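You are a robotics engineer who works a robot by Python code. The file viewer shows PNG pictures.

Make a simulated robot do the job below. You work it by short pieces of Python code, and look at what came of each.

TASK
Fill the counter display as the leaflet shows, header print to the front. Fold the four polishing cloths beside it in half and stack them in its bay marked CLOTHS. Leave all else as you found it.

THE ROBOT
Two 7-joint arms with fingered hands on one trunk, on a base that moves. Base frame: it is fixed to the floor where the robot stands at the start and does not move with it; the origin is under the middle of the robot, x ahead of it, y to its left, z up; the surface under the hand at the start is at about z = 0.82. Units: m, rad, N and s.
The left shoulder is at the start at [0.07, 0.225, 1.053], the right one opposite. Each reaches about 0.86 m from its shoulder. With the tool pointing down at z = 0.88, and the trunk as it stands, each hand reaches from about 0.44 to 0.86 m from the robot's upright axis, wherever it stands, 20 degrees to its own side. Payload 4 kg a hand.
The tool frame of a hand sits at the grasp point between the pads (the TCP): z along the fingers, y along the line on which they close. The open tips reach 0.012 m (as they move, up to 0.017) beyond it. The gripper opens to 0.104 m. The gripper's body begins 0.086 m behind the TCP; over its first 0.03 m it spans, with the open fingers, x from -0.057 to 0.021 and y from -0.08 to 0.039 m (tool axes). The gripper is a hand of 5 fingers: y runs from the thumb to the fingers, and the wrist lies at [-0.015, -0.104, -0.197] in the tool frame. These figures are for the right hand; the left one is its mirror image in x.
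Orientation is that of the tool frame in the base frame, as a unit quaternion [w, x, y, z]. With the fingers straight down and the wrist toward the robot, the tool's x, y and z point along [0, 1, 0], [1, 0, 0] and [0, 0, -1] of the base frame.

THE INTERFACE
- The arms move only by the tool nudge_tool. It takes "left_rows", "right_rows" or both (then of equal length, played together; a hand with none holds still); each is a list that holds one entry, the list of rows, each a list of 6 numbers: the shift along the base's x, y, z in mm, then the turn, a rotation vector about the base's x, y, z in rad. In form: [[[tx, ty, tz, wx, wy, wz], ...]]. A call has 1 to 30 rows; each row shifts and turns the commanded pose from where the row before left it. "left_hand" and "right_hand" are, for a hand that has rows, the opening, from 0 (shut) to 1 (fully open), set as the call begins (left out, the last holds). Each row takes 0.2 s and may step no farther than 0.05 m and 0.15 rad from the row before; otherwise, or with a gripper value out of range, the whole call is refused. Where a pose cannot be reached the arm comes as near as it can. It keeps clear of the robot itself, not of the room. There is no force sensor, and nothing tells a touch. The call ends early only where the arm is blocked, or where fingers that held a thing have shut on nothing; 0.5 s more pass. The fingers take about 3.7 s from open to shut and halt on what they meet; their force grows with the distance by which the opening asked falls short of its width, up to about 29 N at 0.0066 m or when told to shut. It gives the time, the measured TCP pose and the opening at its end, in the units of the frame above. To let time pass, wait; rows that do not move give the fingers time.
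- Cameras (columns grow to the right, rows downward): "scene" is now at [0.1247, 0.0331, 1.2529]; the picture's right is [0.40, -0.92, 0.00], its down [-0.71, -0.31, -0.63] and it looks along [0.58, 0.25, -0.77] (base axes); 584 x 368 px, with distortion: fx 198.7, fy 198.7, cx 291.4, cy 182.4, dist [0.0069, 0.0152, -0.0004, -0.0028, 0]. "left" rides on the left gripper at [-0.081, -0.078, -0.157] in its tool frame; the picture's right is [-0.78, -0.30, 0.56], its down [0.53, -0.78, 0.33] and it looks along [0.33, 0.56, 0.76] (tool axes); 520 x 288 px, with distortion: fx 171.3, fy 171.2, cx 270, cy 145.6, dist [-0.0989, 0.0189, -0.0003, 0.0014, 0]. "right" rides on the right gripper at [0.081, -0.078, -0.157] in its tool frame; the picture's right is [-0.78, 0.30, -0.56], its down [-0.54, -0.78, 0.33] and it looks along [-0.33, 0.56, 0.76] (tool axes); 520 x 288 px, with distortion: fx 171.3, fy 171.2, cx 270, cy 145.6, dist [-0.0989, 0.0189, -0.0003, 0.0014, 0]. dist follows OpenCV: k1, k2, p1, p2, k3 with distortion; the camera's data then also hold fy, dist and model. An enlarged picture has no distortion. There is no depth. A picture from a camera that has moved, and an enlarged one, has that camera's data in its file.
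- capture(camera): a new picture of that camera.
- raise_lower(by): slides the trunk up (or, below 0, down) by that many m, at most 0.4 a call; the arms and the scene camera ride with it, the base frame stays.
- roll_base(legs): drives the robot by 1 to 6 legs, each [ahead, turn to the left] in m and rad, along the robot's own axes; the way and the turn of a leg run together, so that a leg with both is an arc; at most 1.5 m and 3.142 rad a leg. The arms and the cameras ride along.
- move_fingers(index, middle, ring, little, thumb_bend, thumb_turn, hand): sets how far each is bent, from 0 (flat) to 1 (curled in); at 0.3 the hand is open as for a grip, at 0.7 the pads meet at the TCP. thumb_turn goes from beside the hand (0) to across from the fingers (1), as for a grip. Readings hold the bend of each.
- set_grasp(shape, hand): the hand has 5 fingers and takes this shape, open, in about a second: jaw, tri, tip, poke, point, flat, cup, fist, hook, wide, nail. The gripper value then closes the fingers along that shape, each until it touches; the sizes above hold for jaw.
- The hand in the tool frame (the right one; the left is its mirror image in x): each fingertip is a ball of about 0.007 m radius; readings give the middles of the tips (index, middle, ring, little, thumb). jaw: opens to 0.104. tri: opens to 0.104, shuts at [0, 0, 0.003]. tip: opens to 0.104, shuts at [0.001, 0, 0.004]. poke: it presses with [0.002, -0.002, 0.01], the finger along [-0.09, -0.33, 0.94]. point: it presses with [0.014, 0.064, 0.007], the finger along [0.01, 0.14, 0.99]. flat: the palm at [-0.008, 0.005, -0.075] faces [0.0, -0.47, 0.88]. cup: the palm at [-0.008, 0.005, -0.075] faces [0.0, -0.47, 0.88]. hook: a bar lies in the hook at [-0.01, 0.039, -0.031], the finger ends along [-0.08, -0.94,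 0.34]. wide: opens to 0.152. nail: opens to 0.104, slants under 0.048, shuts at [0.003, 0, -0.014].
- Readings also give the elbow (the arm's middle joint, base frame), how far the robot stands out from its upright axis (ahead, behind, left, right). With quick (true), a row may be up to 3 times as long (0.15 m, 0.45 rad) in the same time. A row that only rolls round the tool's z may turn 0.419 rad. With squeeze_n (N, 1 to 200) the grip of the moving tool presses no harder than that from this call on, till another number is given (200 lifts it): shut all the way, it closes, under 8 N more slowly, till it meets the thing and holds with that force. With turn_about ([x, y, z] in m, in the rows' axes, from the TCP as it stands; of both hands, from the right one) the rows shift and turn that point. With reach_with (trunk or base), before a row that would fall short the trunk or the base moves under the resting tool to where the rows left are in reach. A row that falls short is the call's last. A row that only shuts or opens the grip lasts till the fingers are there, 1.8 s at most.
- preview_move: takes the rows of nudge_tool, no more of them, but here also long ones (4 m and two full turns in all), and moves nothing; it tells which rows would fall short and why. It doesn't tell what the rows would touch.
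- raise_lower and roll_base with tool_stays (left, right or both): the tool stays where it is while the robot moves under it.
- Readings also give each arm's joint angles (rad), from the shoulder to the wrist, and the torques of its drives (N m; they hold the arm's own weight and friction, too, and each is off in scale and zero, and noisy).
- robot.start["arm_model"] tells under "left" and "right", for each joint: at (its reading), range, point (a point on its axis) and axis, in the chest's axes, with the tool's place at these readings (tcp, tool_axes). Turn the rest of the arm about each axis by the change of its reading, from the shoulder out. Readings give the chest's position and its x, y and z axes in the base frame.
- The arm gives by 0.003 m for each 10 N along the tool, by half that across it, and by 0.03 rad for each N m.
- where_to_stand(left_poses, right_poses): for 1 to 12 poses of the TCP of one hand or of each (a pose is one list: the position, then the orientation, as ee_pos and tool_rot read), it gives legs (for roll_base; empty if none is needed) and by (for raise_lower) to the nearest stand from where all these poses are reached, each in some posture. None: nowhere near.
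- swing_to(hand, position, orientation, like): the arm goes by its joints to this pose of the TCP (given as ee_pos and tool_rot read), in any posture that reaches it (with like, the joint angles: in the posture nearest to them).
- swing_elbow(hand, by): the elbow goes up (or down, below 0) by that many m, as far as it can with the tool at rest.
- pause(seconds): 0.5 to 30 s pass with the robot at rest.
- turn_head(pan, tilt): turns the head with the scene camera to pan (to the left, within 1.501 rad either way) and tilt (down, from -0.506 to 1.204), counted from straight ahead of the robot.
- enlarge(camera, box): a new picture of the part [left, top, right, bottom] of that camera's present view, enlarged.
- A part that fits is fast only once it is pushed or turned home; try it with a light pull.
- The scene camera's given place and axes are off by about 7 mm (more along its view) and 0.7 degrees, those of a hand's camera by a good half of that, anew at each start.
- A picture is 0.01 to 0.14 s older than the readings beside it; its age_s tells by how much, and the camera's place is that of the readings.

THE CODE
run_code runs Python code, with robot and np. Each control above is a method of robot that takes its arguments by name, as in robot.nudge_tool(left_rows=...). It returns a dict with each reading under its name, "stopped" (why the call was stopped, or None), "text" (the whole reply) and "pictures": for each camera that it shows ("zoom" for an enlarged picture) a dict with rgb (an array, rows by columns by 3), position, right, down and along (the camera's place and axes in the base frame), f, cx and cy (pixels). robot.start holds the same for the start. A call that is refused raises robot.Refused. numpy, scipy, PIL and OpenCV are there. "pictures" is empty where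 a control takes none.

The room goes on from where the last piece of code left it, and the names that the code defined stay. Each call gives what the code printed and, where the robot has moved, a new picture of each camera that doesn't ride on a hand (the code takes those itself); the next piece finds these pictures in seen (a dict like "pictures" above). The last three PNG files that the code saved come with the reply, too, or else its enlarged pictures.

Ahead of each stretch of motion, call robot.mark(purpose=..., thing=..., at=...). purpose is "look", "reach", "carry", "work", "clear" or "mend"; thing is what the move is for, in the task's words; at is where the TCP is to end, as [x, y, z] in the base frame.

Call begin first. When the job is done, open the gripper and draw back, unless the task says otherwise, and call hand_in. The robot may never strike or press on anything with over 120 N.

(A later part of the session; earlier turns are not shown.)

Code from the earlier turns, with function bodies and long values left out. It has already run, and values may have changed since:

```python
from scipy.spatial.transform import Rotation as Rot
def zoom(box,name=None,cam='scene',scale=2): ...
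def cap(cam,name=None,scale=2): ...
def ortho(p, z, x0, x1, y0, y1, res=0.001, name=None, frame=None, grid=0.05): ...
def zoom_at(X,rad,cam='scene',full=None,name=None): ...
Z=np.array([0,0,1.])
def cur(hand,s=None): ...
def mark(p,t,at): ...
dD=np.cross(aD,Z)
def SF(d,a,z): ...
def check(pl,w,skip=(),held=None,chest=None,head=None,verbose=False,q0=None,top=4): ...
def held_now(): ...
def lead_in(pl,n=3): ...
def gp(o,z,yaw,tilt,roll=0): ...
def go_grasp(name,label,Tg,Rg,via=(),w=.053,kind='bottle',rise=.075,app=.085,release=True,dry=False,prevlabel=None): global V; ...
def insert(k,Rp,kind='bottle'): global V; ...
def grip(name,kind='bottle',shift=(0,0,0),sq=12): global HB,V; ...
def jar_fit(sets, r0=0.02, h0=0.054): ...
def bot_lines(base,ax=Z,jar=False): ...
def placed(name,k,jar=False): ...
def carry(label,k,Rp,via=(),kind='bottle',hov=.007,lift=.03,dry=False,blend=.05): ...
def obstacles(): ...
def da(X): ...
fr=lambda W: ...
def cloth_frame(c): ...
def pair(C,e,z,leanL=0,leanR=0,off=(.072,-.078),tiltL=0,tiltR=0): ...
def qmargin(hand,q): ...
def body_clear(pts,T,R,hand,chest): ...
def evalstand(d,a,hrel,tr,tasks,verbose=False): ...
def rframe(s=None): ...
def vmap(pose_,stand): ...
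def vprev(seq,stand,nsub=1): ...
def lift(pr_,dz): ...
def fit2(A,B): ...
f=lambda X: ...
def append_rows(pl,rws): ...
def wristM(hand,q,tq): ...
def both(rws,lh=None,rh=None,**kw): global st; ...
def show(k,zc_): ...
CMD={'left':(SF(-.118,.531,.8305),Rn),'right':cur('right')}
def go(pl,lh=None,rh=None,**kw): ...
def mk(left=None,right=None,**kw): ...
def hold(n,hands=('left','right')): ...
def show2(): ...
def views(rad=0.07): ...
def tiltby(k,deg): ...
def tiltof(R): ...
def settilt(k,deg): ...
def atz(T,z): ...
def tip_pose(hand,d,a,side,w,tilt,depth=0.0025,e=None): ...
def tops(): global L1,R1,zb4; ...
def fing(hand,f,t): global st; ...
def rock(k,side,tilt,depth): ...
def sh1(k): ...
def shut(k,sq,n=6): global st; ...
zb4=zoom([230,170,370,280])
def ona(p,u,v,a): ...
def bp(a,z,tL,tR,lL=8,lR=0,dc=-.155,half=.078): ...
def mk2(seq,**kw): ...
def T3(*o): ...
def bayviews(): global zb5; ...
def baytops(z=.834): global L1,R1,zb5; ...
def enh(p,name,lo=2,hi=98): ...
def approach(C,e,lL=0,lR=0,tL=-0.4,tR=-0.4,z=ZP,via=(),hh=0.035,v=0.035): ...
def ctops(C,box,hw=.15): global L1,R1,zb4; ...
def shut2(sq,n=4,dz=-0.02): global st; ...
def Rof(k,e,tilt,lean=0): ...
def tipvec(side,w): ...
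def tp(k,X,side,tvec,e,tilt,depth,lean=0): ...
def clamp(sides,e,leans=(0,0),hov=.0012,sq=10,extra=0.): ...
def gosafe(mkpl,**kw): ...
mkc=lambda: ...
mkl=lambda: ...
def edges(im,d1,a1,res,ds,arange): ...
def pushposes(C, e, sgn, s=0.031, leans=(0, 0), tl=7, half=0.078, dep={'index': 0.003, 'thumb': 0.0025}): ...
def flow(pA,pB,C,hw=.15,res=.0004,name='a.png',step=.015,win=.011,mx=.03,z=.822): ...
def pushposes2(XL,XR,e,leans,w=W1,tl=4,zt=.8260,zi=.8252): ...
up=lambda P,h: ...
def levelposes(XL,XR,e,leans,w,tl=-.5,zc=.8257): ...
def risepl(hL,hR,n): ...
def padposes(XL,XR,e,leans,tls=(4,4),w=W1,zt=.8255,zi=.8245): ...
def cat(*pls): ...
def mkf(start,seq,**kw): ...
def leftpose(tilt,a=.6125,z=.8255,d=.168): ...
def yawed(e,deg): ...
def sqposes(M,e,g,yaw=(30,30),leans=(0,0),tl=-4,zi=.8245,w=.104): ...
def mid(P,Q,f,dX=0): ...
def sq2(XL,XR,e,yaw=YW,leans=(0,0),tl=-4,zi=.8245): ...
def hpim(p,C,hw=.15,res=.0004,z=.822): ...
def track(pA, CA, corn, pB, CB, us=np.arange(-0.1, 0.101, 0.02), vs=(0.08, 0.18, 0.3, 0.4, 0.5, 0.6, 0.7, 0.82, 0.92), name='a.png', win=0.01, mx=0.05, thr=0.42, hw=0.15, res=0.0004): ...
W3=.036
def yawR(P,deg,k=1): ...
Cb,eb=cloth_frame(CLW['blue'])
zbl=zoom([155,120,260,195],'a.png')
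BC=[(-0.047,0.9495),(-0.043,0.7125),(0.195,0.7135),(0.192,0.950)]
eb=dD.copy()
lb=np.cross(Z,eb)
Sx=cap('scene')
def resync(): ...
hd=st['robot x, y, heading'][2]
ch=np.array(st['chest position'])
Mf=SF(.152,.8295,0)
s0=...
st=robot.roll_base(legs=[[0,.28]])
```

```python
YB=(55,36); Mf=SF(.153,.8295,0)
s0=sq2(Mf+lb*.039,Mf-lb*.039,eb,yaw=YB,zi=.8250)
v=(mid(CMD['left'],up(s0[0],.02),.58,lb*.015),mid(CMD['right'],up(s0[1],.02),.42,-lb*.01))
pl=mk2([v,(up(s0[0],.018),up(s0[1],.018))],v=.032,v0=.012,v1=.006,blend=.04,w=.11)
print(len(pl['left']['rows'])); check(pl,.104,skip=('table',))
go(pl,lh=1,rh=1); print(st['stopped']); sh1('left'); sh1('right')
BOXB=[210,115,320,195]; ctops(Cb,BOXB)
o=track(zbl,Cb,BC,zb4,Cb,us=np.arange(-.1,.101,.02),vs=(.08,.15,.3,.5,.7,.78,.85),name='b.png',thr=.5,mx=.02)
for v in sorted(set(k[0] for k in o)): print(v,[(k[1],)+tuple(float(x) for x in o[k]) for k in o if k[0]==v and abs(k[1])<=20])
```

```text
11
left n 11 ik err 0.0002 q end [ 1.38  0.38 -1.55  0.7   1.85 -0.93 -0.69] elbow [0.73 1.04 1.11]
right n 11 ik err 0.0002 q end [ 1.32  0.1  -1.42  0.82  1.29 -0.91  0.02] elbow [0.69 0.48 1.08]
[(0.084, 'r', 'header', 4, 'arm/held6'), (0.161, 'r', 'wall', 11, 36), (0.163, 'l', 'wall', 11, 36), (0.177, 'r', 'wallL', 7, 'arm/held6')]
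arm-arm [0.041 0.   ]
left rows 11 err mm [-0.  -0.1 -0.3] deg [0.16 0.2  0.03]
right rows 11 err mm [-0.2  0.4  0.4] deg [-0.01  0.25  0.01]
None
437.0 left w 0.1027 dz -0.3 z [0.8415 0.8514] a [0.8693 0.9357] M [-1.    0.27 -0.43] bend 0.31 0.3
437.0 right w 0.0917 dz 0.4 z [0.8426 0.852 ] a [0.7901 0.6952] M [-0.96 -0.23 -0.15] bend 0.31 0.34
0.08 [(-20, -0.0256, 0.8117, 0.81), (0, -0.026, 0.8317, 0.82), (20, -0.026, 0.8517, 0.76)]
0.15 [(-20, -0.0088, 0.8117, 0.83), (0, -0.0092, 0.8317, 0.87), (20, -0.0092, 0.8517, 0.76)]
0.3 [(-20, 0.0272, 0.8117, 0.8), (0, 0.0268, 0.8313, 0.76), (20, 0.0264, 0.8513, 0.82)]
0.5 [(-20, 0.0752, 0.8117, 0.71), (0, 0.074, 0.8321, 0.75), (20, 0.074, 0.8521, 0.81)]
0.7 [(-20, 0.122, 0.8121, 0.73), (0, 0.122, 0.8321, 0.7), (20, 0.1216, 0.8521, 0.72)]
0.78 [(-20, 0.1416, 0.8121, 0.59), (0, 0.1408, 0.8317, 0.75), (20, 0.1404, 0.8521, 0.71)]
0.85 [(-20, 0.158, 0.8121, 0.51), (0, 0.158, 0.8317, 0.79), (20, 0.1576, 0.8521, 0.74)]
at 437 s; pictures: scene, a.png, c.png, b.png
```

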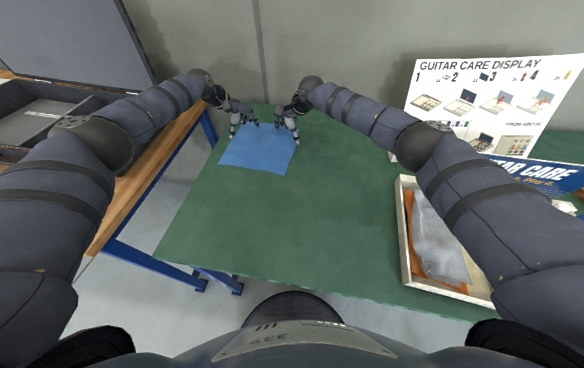

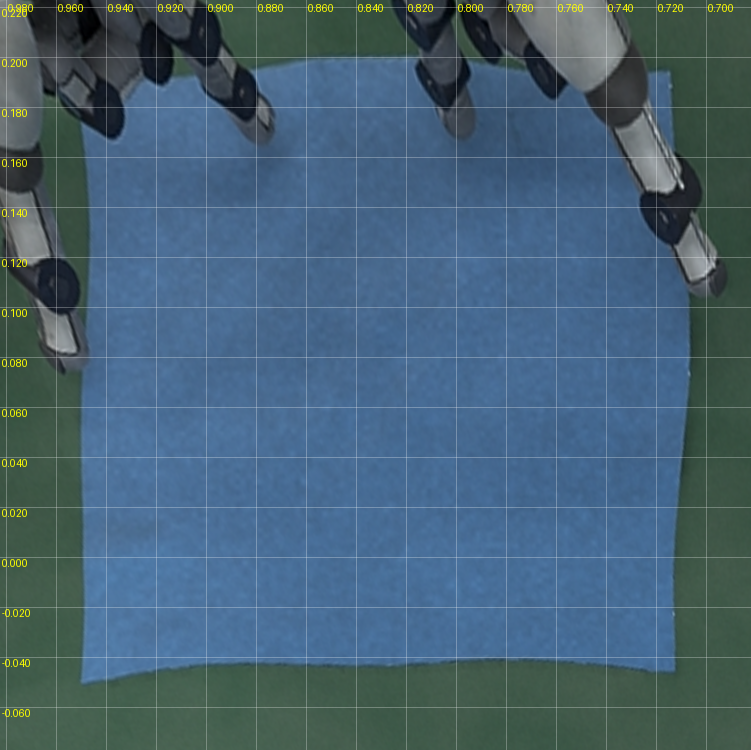

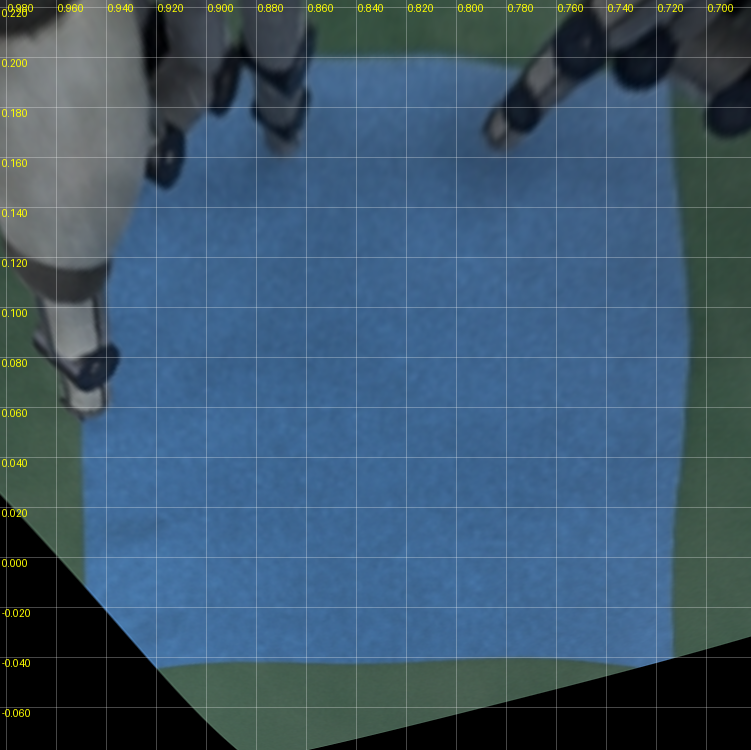

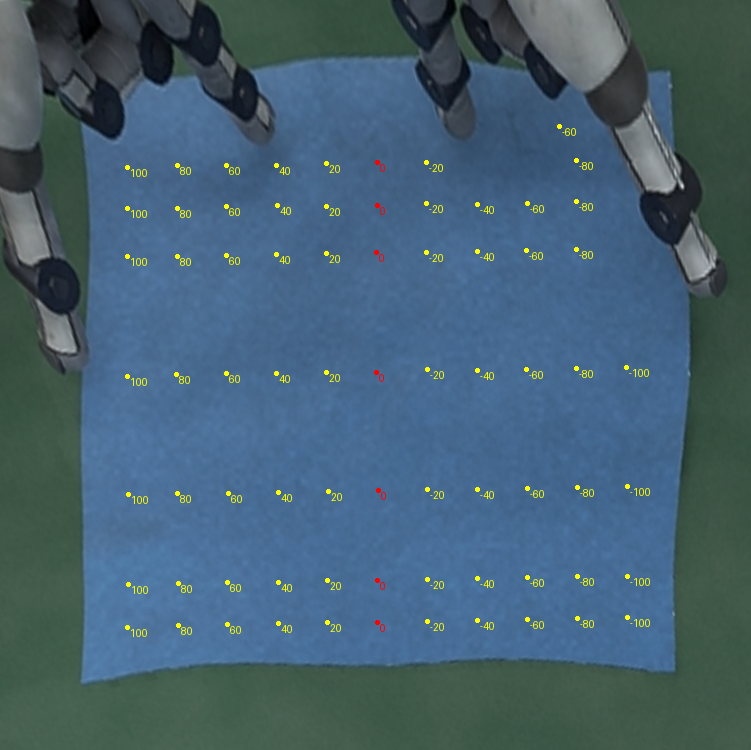

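```python
Mf=SF(.157,.8315,0)
s0=sq2(Mf+lb*.038,Mf-lb*.038,eb,yaw=YB,zi=.8236); s1=sq2(Mf+lb*.0075,Mf-lb*.0075,eb,yaw=YB,zi=.8236)
pl=mk(left=[up(s0[0],.010),s0[0]],right=[up(s0[1],.010),s0[1]],v=.008,v0=.007,v1=.003,blend=.003)
p2=mkf(s0,[s1],v=.016,v0=.016,v1=.016); print(p2['left']['rows'])
go(pl); print(st['stopped']); sh1('left'); sh1('right')
mark('work','blue polishing cloth',s1[1][0])
go(p2); print(st['stopped']); sh1('left'); sh1('right')
Xc=atz(Mf,.83); ctops(Cb,BOXB)
o=track(zbl,Cb,BC,zb4,Cb,us=np.arange(-.1,.101,.01),vs=(.08,.15,.3,.5,.7,.78,.85),name='b.png',thr=.5,mx=.04)
zoom_at(Xc,.07,'left',name='c.png')
```

```text
[[ -4.9634 -14.4197   0.       0.       0.       0.    ]
 [ -4.9634 -14.4197   0.       0.       0.       0.    ]]
left rows 3 err mm [0.3 0.  2.6] deg [-0.21 -0.16 -0.01]
right rows 3 err mm [-0.3  0.7  2. ] deg [-0.06 -0.11  0.07]
None
440.4 left w 0.102 dz 2.6 z [0.8263 0.8344] a [0.8712 0.937 ] M [-0.6   0.28 -0.4 ] bend 0.31 0.3
440.4 right w 0.0917 dz 2.0 z [0.8251 0.8339] a [0.7933 0.6983] M [-0.69 -0.28 -0.09] bend 0.31 0.34
left rows 2 err mm [0.6 1.2 2.1] deg [-0.17 -0.28  0.24]
right rows 2 err mm [-0.  -0.5  2.3] deg [ 0.08 -0.32 -0.18]
None
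441.3 left w 0.0982 dz 2.1 z [0.8265 0.8338] a [0.8416 0.9074] M [-0.5  -0.29  0.04] bend 0.31 0.3
441.3 right w 0.0907 dz 2.3 z [0.8261 0.8339] a [0.8196 0.728 ] M [-0.7   0.23 -0.55] bend 0.34 0.34
at 444 s; pictures: scene, a.png, b.png, c.png
```

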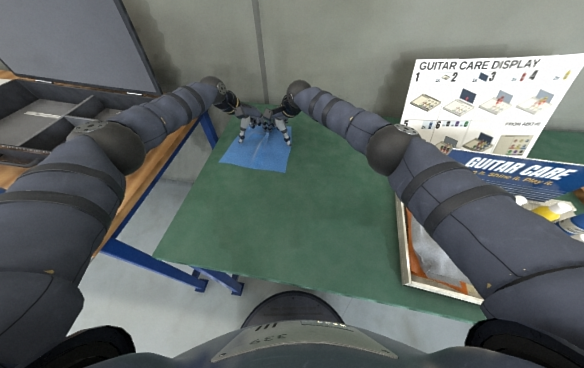

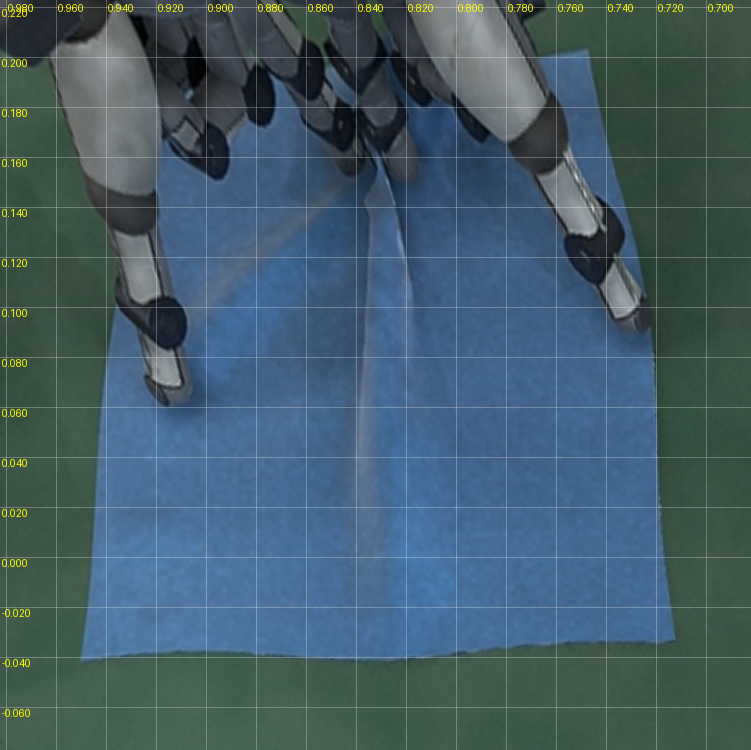

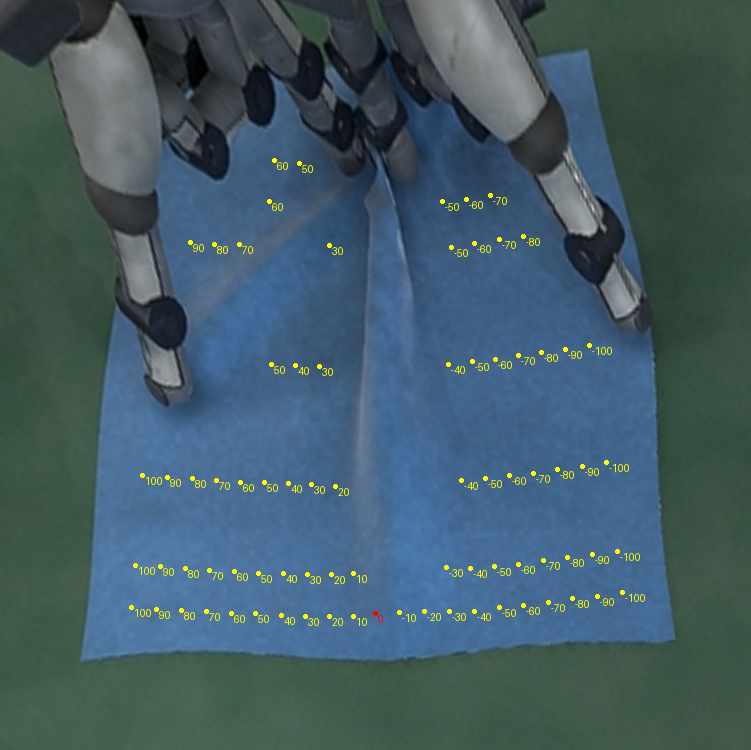

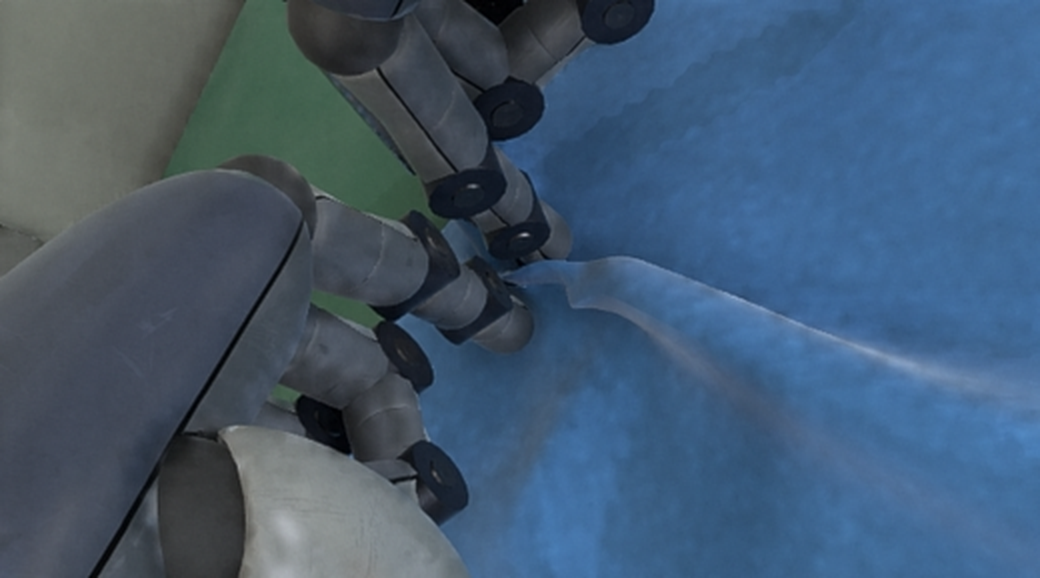

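```python
Mn=SF(-.004,.8320,0); YN=(50,30)
s0=sq2(Mn+lb*.036,Mn-lb*.036,eb,yaw=YN,zi=.8236); s1=sq2(Mn+lb*.0075,Mn-lb*.0075,eb,yaw=YN,zi=.8236)
A=CMD['left'];B=CMD['right']
pl=mk2([((A[0]+lb*.010+Z*.024,A[1]),(B[0]-lb*.010+Z*.024,B[1])),(up(s0[0],.022),up(s0[1],.022)),s0],v=.026,v0=.008,v1=.003,blend=.010)
p2=mkf(s0,[s1],v=.016,v0=.016,v1=.016); print(np.round(pl['left']['rows'][:,:3],1))
check(cat(pl,p2),.104,skip=('table',))
mark('reach','blue polishing cloth',s0[1][0])
go(pl); print(st['stopped']); sh1('left'); sh1('right')
mark('work','blue polishing cloth',s1[1][0])
go(p2); print(st['stopped']); sh1('left'); sh1('right')
Xc=atz(Mn,.83); ctops(Cb,BOXB)
o=track(zbl,Cb,BC,zb4,Cb,us=np.arange(-.1,.101,.01),vs=(.08,.15,.5,.7,.78,.85,.92),name='b.png',thr=.5,mx=.04)
zoom_at(Xc,.07,'left',name='c.png')
```

```text
[[  1.5   4.3  10.9]
 [ -7.    9.7  12.9]
 [-21.6  11.2  -0.3]
 [-21.6  11.2  -0.3]
 [-21.6  11.2  -0.3]
 [-21.6  11.2  -0.3]
 [-21.6  11.2  -0.3]
 [-20.7  10.7  -1.2]
 [ -4.3   2.2 -14. ]
 [  0.    0.   -7.2]]
left n 12 ik err 0.0001 q end [ 1.36  0.86 -1.66  1.59  1.57 -0.76 -0.27] elbow [0.66 1.18 1.11]
right n 12 ik err 0.0002 q end [ 1.24  0.21 -1.52  1.42  0.99 -0.99  0.5 ] elbow [0.68 0.44 1.06]
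[(0.085, 'r', 'header', 10, 'arm/held6'), (0.155, 'r', 'wallL', 10, 'arm/held6'), (0.155, 'r', 'wall', 1, 36), (0.16, 'l', 'wall', 1, 36)]
arm-arm [-0.008  0.   ]
left rows 10 err mm [-0.7  0.5  3. ] deg [-0.41 -0.51 -0.02]
right rows 10 err mm [-0.8  1.   1.8] deg [-0.   -0.2  -0.44]
None
446.5 left w 0.0955 dz 3.0 z [0.8262 0.8344] a [0.8721 0.9438] M [-0.71  0.37 -0.43] bend 0.32 0.33
446.5 right w 0.0989 dz 1.8 z [0.8253 0.8336] a [0.7964 0.6945] M [-0.69  0.   -0.35] bend 0.3 0.34
left rows 2 err mm [-0.1  0.4  1.7] deg [-0.3  -0.48  0.09]
right rows 2 err mm [-0.4 -1.3  2.3] deg [ 0.16 -0.4  -0.44]
None
447.4 left w 0.1039 dz 1.7 z [0.8265 0.8332] a [0.8396 0.9153] M [-0.61 -0.13 -0.04] bend 0.28 0.3
447.4 right w 0.0955 dz 2.3 z [0.8264 0.8338] a [0.8194 0.7209] M [-0.93  0.29 -0.61] bend 0.32 0.34
at 448 s; pictures: scene, a.png, b.png, c.png
```

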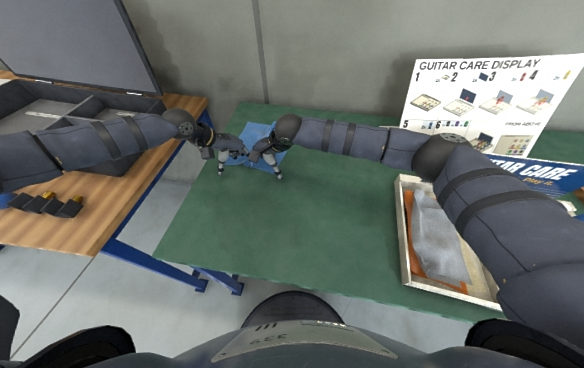

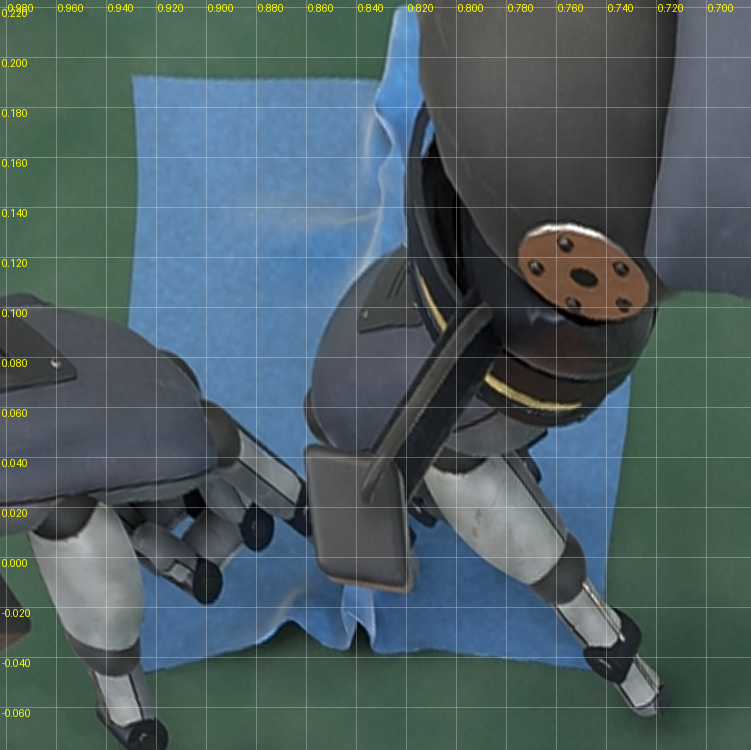

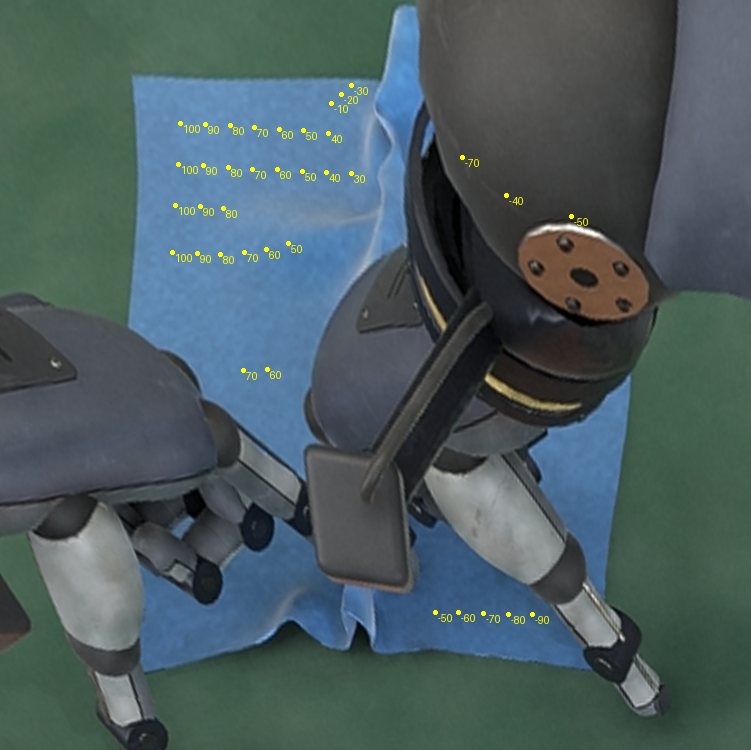

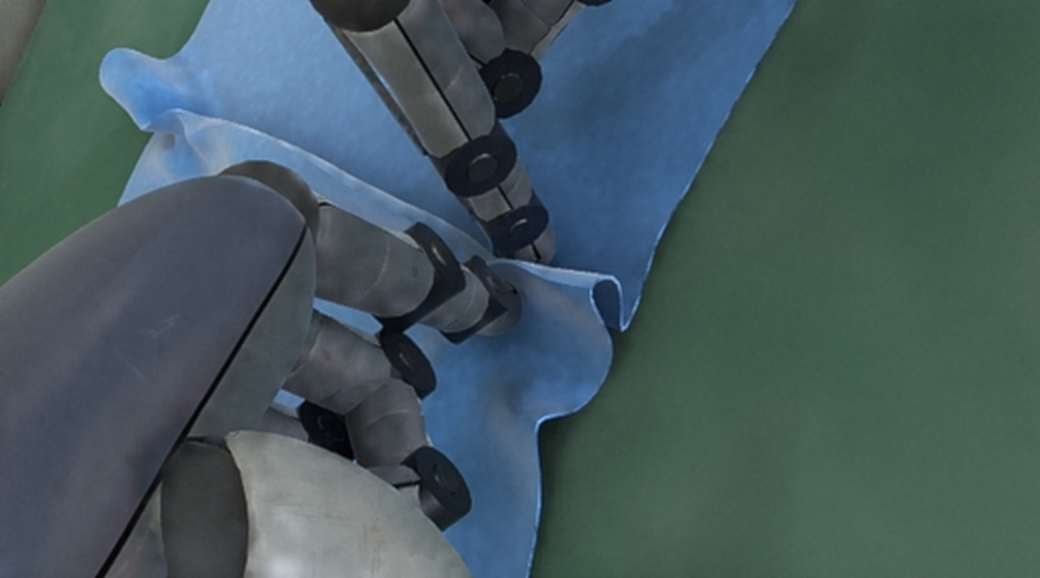

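```python
XF=SF(.164,.822,0); XN=SF(-.007,.830,0); e4=(XF-XN)/np.linalg.norm(XF-XN); l4=np.cross(Z,e4)
pp=(levelposes(XF,XN,e4,(17,10),W3,tl=-.5,zc=.8305)[0],levelposes(XF,XN,e4,(17,10),W3,tl=-.5,zc=.8303)[1])
A=CMD['left'];B=CMD['right']
a0_=(A[0]+lb*.002+Z*.014,A[1]); b0_=(B[0]-lb*.002+Z*.014,B[1])
a1=(A[0]+lb*.008+Z*.036,A[1]); b1=(B[0]-lb*.008+Z*.036,B[1])
aH=mid(a1,up(pp[0],.036),.72,l4*.02); bH=mid(b1,up(pp[1],.036),.55,-e4*.006)
print(np.round(da(np.array([aH[0],bH[0]])),3))
p2=mkf((a0_,b0_),[(a1,b1),(aH,bH)],v=.026,v0=.010,v1=.008,blend=.015,w=.1)
sub={k:dict(rows=x['rows'][2:],T=x['T'][2:],R=x['R'][2:]) for k,x in p2.items()}
q=check(sub,(.095,W3),skip=('table',))
p3=mkf((aH,bH),[(up(pp[0],.03),up(pp[1],.03)),(up(pp[0],.008),up(pp[1],.008))],v=.02,v0=.008,v1=.005,blend=.012,w=.09)
check(p3,W3,skip=('table',),q0=q,head=-.357)
check(p3,W3,skip=('table',),q0=q)
```

```text
[[ 0.105  0.86 ]
 [-0.025  0.801]]
left n 7 ik err 0.0001 q end [ 1.37  0.28 -1.42  0.54  2.03 -1.18 -1.59] elbow [0.73 1.01 1.1 ]
right n 7 ik err 0.0001 q end [ 1.33  0.16 -1.52  1.35  1.14 -0.93  0.17] elbow [0.69 0.46 1.08]
[(0.101, 'r', 'header', 0, 'arm/held6'), (0.177, 'r', 'wallL', 0, 'arm/held6'), (0.191, 'r', 'rail', 0, 'arm/held6'), (0.194, 'l', 'wall', 7, 36)]
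arm-arm [0.005 2.   ]
left n 6 ik err 0.0002 q end [ 1.31  0.47 -1.35  0.44  2.08 -1.24 -1.91] elbow [0.79 0.96 1.09]
right n 6 ik err 0.0064 q end [ 1.3  -0.37 -1.57  0.72  1.5  -0.8  -0.58] elbow [0.63 0.54 1.08]
[(0.147, 'l', 'wall', 5, 36), (0.179, 'r', 'header', 0, 'arm/held6'), (0.189, 'r', 'wallL', 0, 'arm/held7'), (0.194, 'r', 'wallF', 0, 'arm/held7')]
arm-arm [0.031 5.   ]
left n 6 ik err 0.0411 q end [ 1.38 -0.08 -1.34  0.06  2.06 -1.29 -2.11] elbow [0.73 0.94 1.1 ]
right n 6 ik err 0.0002 q end [ 1.29  0.06 -1.52  1.14  1.27 -0.83 -0.24] elbow [0.69 0.49 1.07]
[(0.118, 'r', 'header', 0, 'arm/held6'), (0.147, 'l', 'wall', 5, 36), (0.18, 'r', 'wallL', 6, 'arm/held6'), (0.198, 'r', 'rail', 0, 'arm/held6')]
arm-arm [0.031 5.   ]
at 448 s; pictures: none, as the robot has not moved
```

```python
pp=(levelposes(XF,XN,e4,(18,13),W3,tl=-.5,zc=.8305)[0],levelposes(XF,XN,e4,(18,13),W3,tl=-.5,zc=.8303)[1])
a1=(A[0]+lb*.016+Z*.036+dD*.006,A[1]); b1=(B[0]-lb*.014+Z*.036,B[1])
aH=mid(a1,up(pp[0],.036),.68,l4*.02); bH=mid(b1,up(pp[1],.036),.45,-e4*.008-l4*.004)
p2=mkf((a0_,b0_),[(a1,b1),(aH,bH)],v=.026,v0=.010,v1=.008,blend=.012,w=.1)
sub={k:dict(rows=x['rows'][2:],T=x['T'][2:],R=x['R'][2:]) for k,x in p2.items()}
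q=check(sub,(.095,W3),skip=('table',))
p3=mkf((aH,bH),[(up(pp[0],.03),up(pp[1],.03)),pp,(up(pp[0],.12),up(pp[1],.12))],v=.02,v0=.008,v1=.005,blend=.012,w=.09)
hb=.085
for H in(-.30,-.33):
    print('H',H); q2=check(p3,W3,skip=('table',),q0=q,head=H)
    p4=mkf((up(pp[0],.12),up(pp[1],.12)),[bp(.66,.985,0,0,12,6,dc=-.06,half=hb),bp(.47,1.0,5,0,4,dc=-.165,half=hb),bp(.26,1.003,17,0,half=hb,dc=-.16),bp(.19,.997,20,0,half=hb,dc=-.158),bp(.215,.948,18,0,half=hb,dc=-.157),bp(.31,.87,14,-8,half=hb,dc=-.157)],v=.03,blend=.03)
    check(p4,0.,skip=('table',),q0=q2,head=H)
```

```text
left n 7 ik err 0.0002 q end [ 1.37  0.35 -1.43  0.65  2.02 -1.13 -1.51] elbow [0.73 1.03 1.1 ]
right n 7 ik err 0.0002 q end [ 1.33  0.2  -1.53  1.43  1.08 -0.96  0.27] elbow [0.69 0.45 1.08]
[(0.098, 'r', 'header', 0, 'arm/held6'), (0.176, 'r', 'wallL', 0, 'arm/held6'), (0.19, 'r', 'rail', 0, 'arm/held6'), (0.199, 'l', 'wall', 7, 36)]
arm-arm [0.021 1.   ]
H -0.3
left n 12 ik err 0.0002 q end [ 1.49  0.44 -1.37  0.51  2.05 -1.35 -1.76] elbow [0.78 0.97 1.14]
right n 12 ik err 0.0001 q end [ 1.46 -0.26 -1.42  0.95  1.39 -0.98 -0.38] elbow [0.65 0.52 1.13]
[(0.148, 'l', 'wall', 12, 36), (0.152, 'r', 'header', 0, 'arm/held6'), (0.184, 'r', 'wallL', 0, 'arm/held6'), (0.193, 'r', 'wallF', 6, 'arm/held7')]
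arm-arm [ 0.029 11.   ]
left n 31 ik err 0.0002 q end [ 1.35 -0.06 -1.68  1.27  1.58 -0.53 -0.42] elbow [0.75 0.81 1.09]
right n 31 ik err 0.0002 q end [ 1.09  1.5  -1.41  2.36  1.68 -0.99 -0.8 ] elbow [0.26 0.19 1.15]
[(0.014, 'l', 'header', 25, 36), (0.02, 'r', 'wallL', 31, 16), (0.025, 'l', 'rail', 31, 36), (0.026, 'l', 'wallL', 31, 51)]
arm-arm [0.029 0.   ]
H -0.33
left n 12 ik err 0.0002 q end [ 1.49  0.52 -1.37  0.6   2.05 -1.33 -1.73] elbow [0.79 0.98 1.14]
right n 12 ik err 0.0001 q end [ 1.45 -0.31 -1.42  0.89  1.4  -0.98 -0.42] elbow [0.64 0.53 1.13]
[(0.148, 'l', 'wall', 12, 36), (0.16, 'r', 'header', 0, 'arm/held6'), (0.185, 'r', 'wallL', 0, 'arm/held6'), (0.193, 'r', 'wallF', 6, 'arm/held7')]
arm-arm [ 0.029 11.   ]
left n 31 ik err 0.0002 q end [ 1.35 -0.02 -1.69  1.31  1.54 -0.52 -0.38] elbow [0.76 0.81 1.09]
right n 31 ik err 0.0002 q end [ 1.08  1.45 -1.38  2.34  1.68 -1.01 -0.79] elbow [0.26 0.19 1.14]
[(0.014, 'l', 'header', 25, 36), (0.02, 'r', 'wallL', 31, 16), (0.025, 'l', 'rail', 31, 36), (0.026, 'l', 'wallL', 31, 51)]
arm-arm [0.029 0.   ]
at 448 s; pictures: none, as the robot has not moved
```

```python
mark('reach','blue polishing cloth',pp[1][0])
go(mk2([(a0_,b0_)],v=.008,v0=.007,v1=.008)); go(p2,lh=W3/.104,rh=W3/.104,squeeze_n=7); print(st['stopped'])
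if not st['stopped']:
    st=robot.roll_base(legs=[[0,-.232]],tool_stays='both'); print(st['stopped'],st['robot x, y, heading']); resync(); sh1('left'); sh1('right')
    print(np.round(CMD['left'][0]-aH[0],4),np.round(CMD['right'][0]-bH[0],4))
    ctops(Cb,[165,115,275,200])
```

```text
left rows 2 err mm [-0.2  0.5  0.2] deg [-0.03 -0.17 -0.02]
right rows 2 err mm [-0.4  0.7 -0.1] deg [-0.11  0.11 -0.34]
left rows 9 err mm [0.1 0.9 0.5] deg [-0.29 -0.2  -0.27]
right rows 9 err mm [-0.1  0.8 -0. ] deg [-0.01 -0.1   0.01]
None
None [0.3214, 0.7489, -0.317]
454.1 left w 0.0372 dz 0.0 z [0.865  0.8657] a [0.8408 0.8905] M [-0.81  0.39 -0.42] bend 0.56 0.56
454.1 right w 0.0384 dz 0.0 z [0.8625 0.8646] a [0.8129 0.7633] M [-0.97 -0.31 -0.04] bend 0.55 0.56
[0.0004 0.0003 0.    ] [-0.0003  0.0011 -0.0006]
at 454 s; pictures: scene, a.png, b.png, c.png
```

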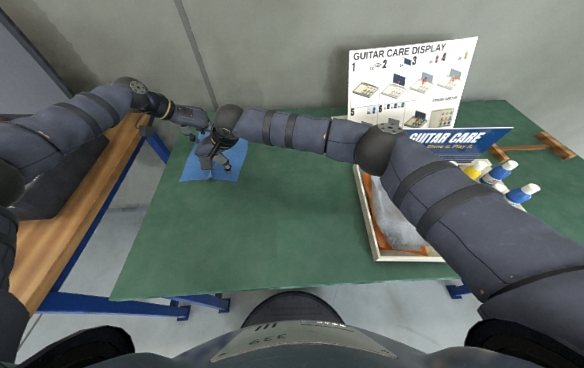

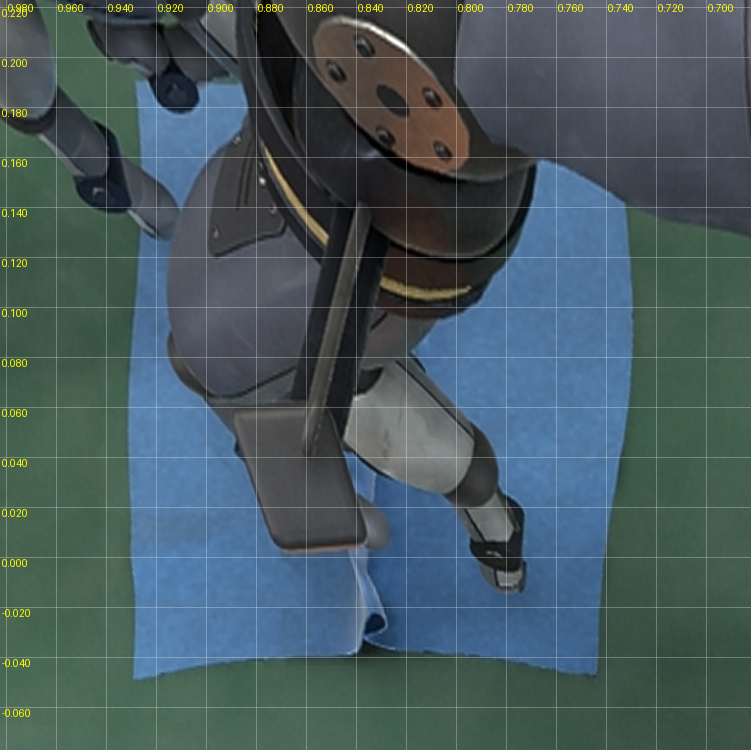

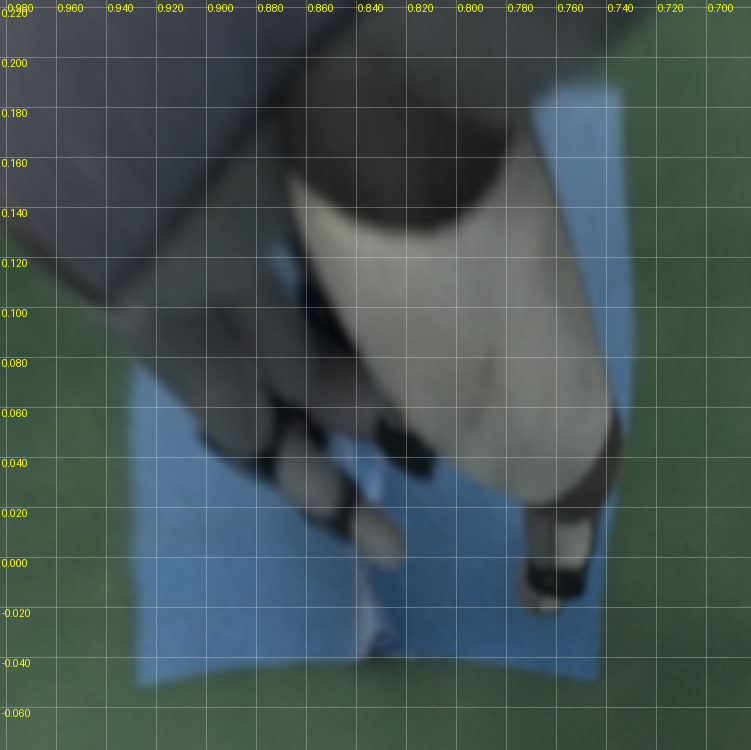

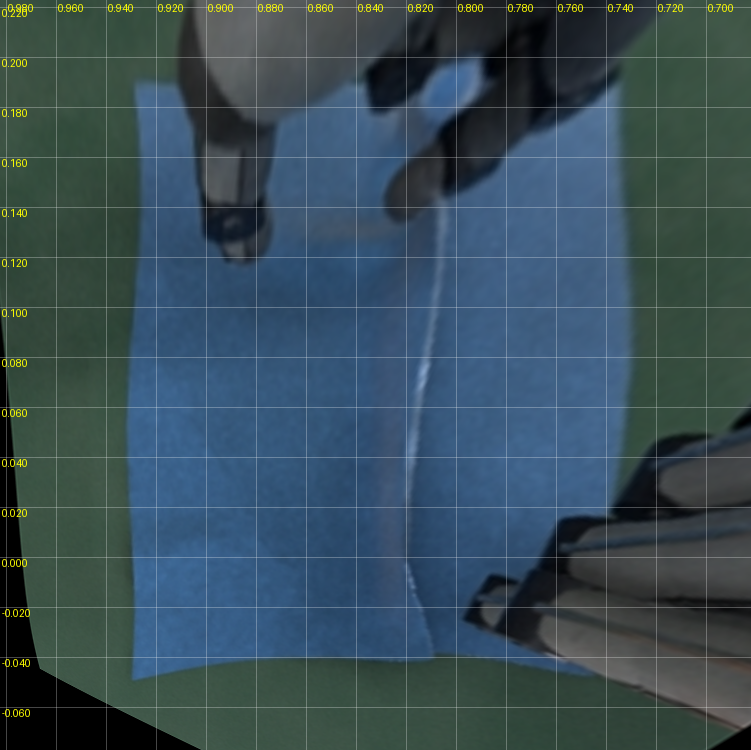

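```python
XF=SF(.162,.823,0); XN=SF(-.008,.8325,0); e4=(XF-XN)/np.linalg.norm(XF-XN); l4=np.cross(Z,e4)
pp=(levelposes(XF,XN,e4,(18,13),W3,tl=-.5,zc=.8305)[0],levelposes(XF,XN,e4,(18,13),W3,tl=-.5,zc=.8303)[1])
pl=mk2([(up(pp[0],.031),up(pp[1],.031)),(up(pp[0],.007),up(pp[1],.007))],v=.02,v0=.008,v1=.005,blend=.010,w=.09)
check(pl,W3,skip=('table',))
go(pl); print(st['stopped']); sh1('left'); sh1('right')
ctops(Cb,[165,115,275,200]); zoom_at(cur('right')[0],.06,'right',name='b.png'); zoom_at(cur('left')[0],.06,'left',name='c.png')
```

```text
left n 6 ik err 0.0002 q end [ 1.32  0.39 -1.35  0.37  2.08 -1.25 -1.95] elbow [0.78 0.95 1.09]
right n 6 ik err 0.0001 q end [ 1.26 -0.32 -1.51  0.81  1.32 -0.81 -0.47] elbow [0.64 0.54 1.07]
[(0.15, 'l', 'wall', 5, 36), (0.156, 'r', 'header', 0, 'arm/held6'), (0.184, 'r', 'wallL', 0, 'arm/held6'), (0.19, 'r', 'wallF', 6, 'arm/held7')]
arm-arm [0.029 5.   ]
left rows 6 err mm [-0.2 -0.3 -0. ] deg [ 0.09 -0.1  -0.05]
right rows 6 err mm [ 0.  -0.3 -0.3] deg [-0.01 -0.08 -0.03]
None
455.8 left w 0.0372 dz -0.0 z [0.8368 0.8384] a [0.7976 0.8484] M [-0.43  0.46 -0.56] bend 0.56 0.56
455.8 right w 0.0384 dz -0.3 z [0.8366 0.8374] a [0.858  0.8057] M [-0.93 -0.49  0.1 ] bend 0.55 0.56
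at 456 s; pictures: scene, a.png, b.png, c.png
```

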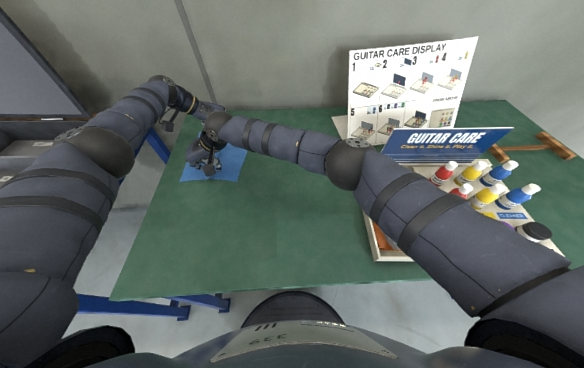

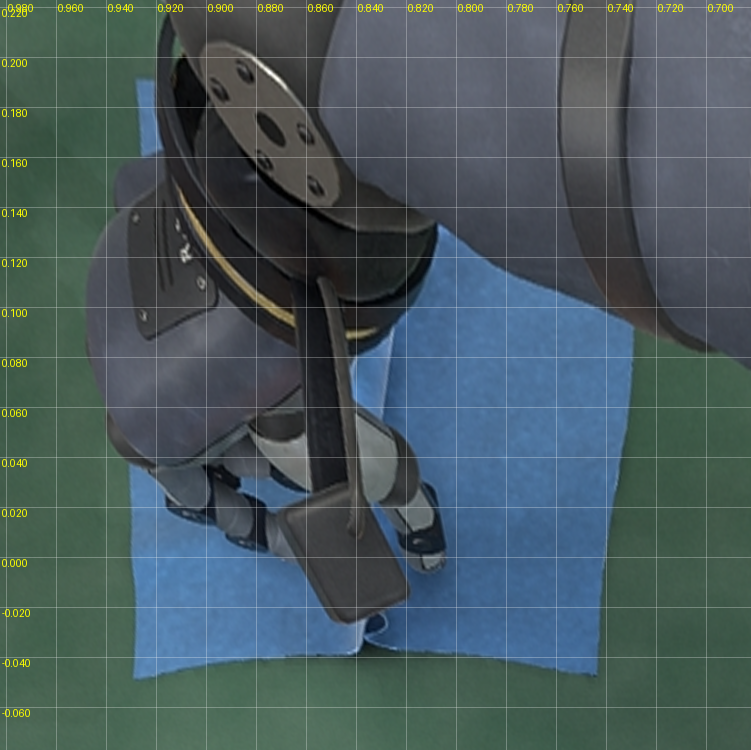

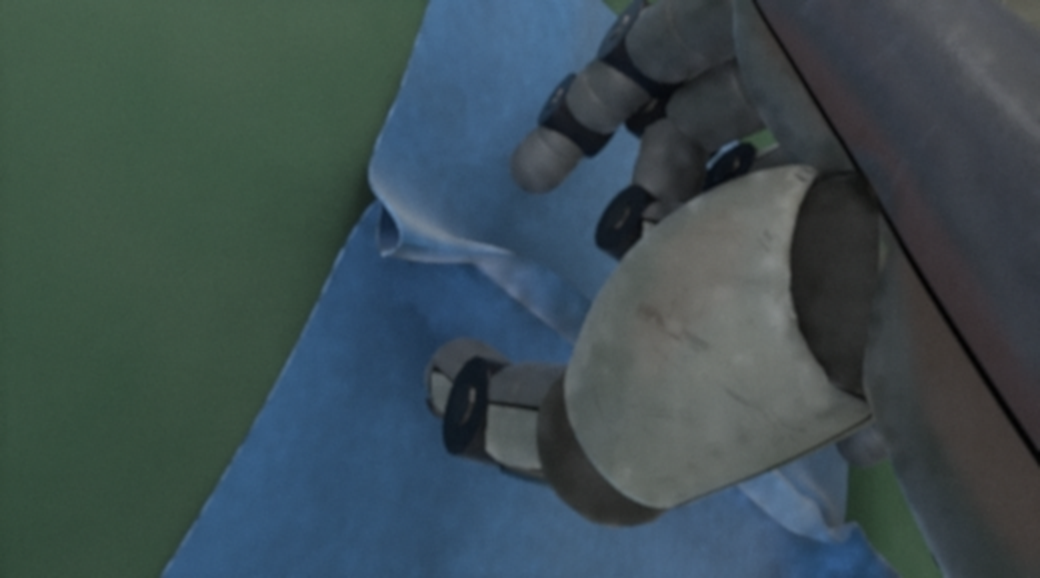

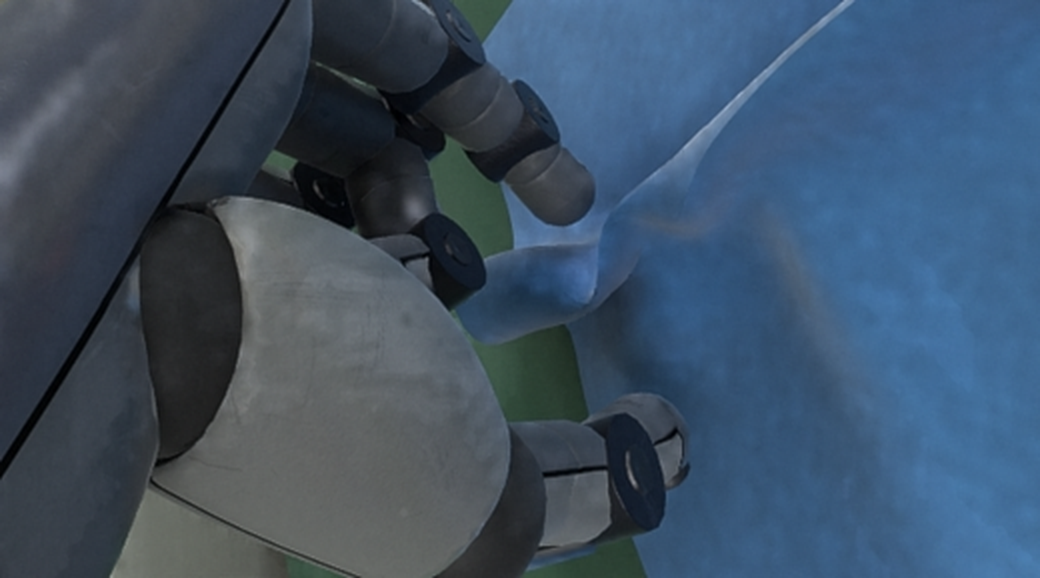

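```python
A=CMD['left'];B=CMD['right']
go(mk2([(up((A[0]-l4*.002,A[1]),-.0064),up(B,-.0064))],v=.004,v0=.004,v1=.003)); sh1('left'); sh1('right')
mark('work','blue polishing cloth',CMD['right'][0])
go(risepl(0,0,9),lh=0,rh=0,squeeze_n=7); print(st['stopped']); sh1('left'); sh1('right'); print(st['left_fingertips'][0],st['left_fingertips'][4],st['right_fingertips'][0],st['right_fingertips'][4])
ctops(Cb,[165,115,275,200]); zoom_at(cur('right')[0],.06,'right',name='b.png'); zoom_at(cur('left')[0],.06,'left',name='c.png')
```

```text
left rows 2 err mm [ 0.   0.2 -0. ] deg [ 0.16 -0.23  0.08]
right rows 2 err mm [0.3 0.2 0.2] deg [-0.01 -0.08 -0.03]
457.0 left w 0.0372 dz -0.0 z [0.8304 0.8321] a [0.7961 0.847 ] M [-0.57  0.37 -0.43] bend 0.56 0.56
457.0 right w 0.0384 dz 0.2 z [0.8307 0.8315] a [0.8585 0.8063] M [-0.9  -0.34 -0.01] bend 0.55 0.56
left rows 9 err mm [-0.1  0.2  0.5] deg [ 0.16 -0.23  0.08]
right rows 9 err mm [0.2 0.1 0.4] deg [-0.01 -0.08 -0.03]
None
461.0 left w 0.0 dz 0.5 z [0.8295 0.8312] a [0.815  0.8289] M [-0.44  0.42 -0.5 ] bend 0.66 0.7
461.0 right w 0.0 dz 0.4 z [0.8291 0.8311] a [0.8387 0.825 ] M [-0.84 -0.42  0.04] bend 0.67 0.7
[-0.0011, 0.0062, 0.0052] [0.0002, -0.0077, 0.0041] [0.001, 0.006, 0.0055] [0.0004, -0.0077, 0.0037]
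at 461 s; pictures: scene, a.png, b.png, c.png
```

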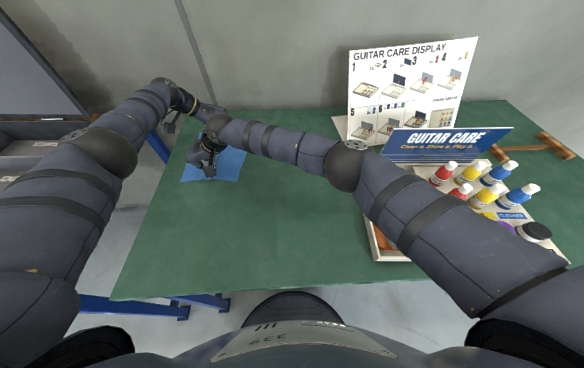

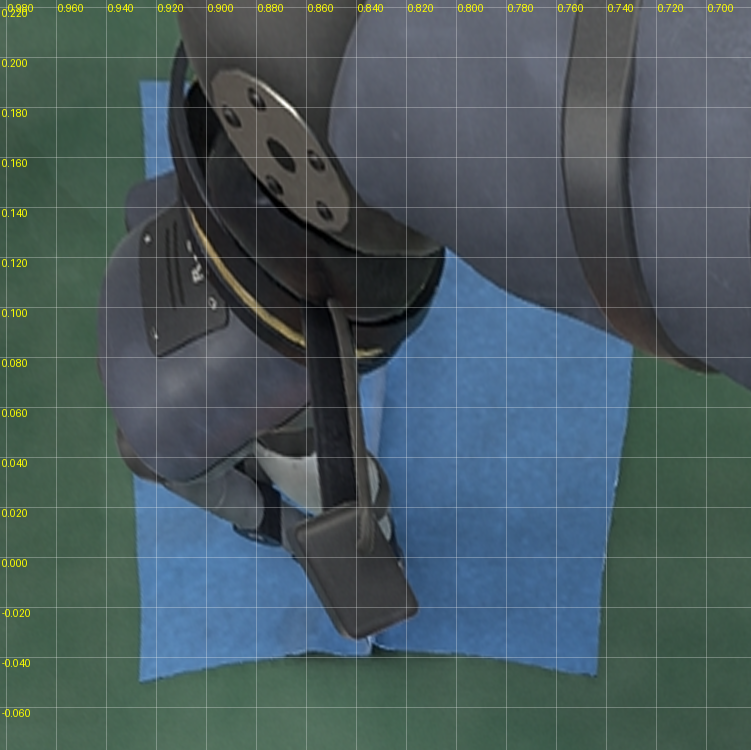

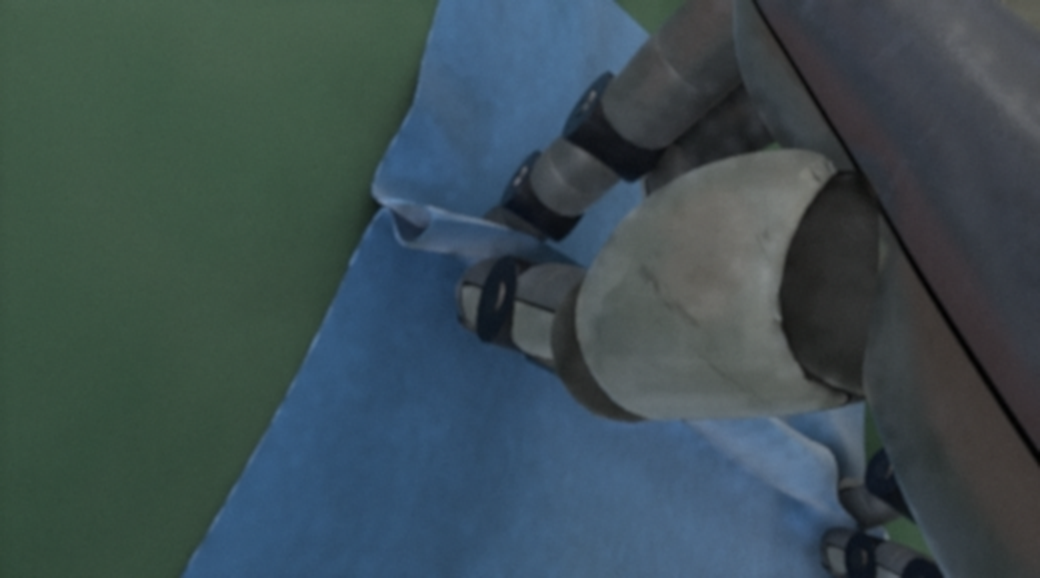

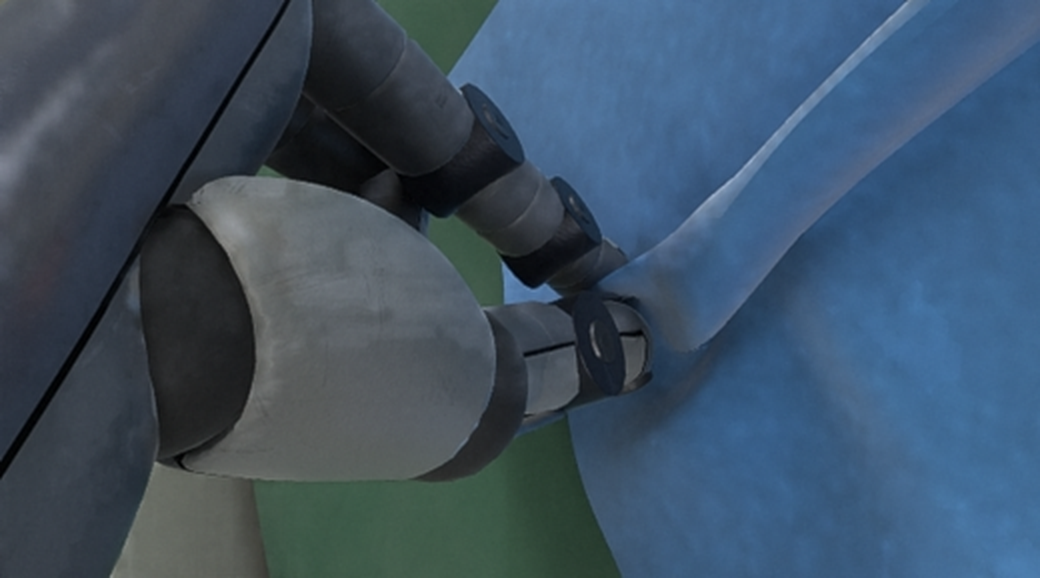

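```python
mark('carry','blue polishing cloth',bp(.31,.87,14,-8,half=hb)[1][0])
A=CMD['left'];B=CMD['right']; tA=up((A[0]-e4*.004,A[1]),.122); tB=up((B[0]-e4*.005,B[1]),.122)
gosafe(lambda: mk2([(up(A,.05),up(B,.05)),(tA,tB)],v=.016,v0=.004,v1=.010)); print(st['stopped']); sh1('left'); sh1('right')
zoom([150,90,280,200],'a.png'); Xm=(cur('left')[0]+cur('right')[0])/2-Z*.06
zoom_at(Xm,.13,'right',name='b.png'); zoom_at(Xm,.13,'left',name='c.png')
```

```text
left rows 9 err mm [-0.  -0.7 -0.1] deg [ 0.16 -0.23  0.08]
right rows 9 err mm [ 0.2  0.4 -0.1] deg [-0.01 -0.08 -0.03]
None
464.0 left w 0.0 dz -0.1 z [0.9509 0.9526] a [0.8144 0.8282] M [-0.51  0.52 -0.63] bend 0.66 0.7
464.0 right w 0.0 dz -0.1 z [0.9506 0.9526] a [0.8392 0.8255] M [-0.93 -0.4  -0.06] bend 0.67 0.7
at 465 s; pictures: scene, a.png, b.png, c.png
```

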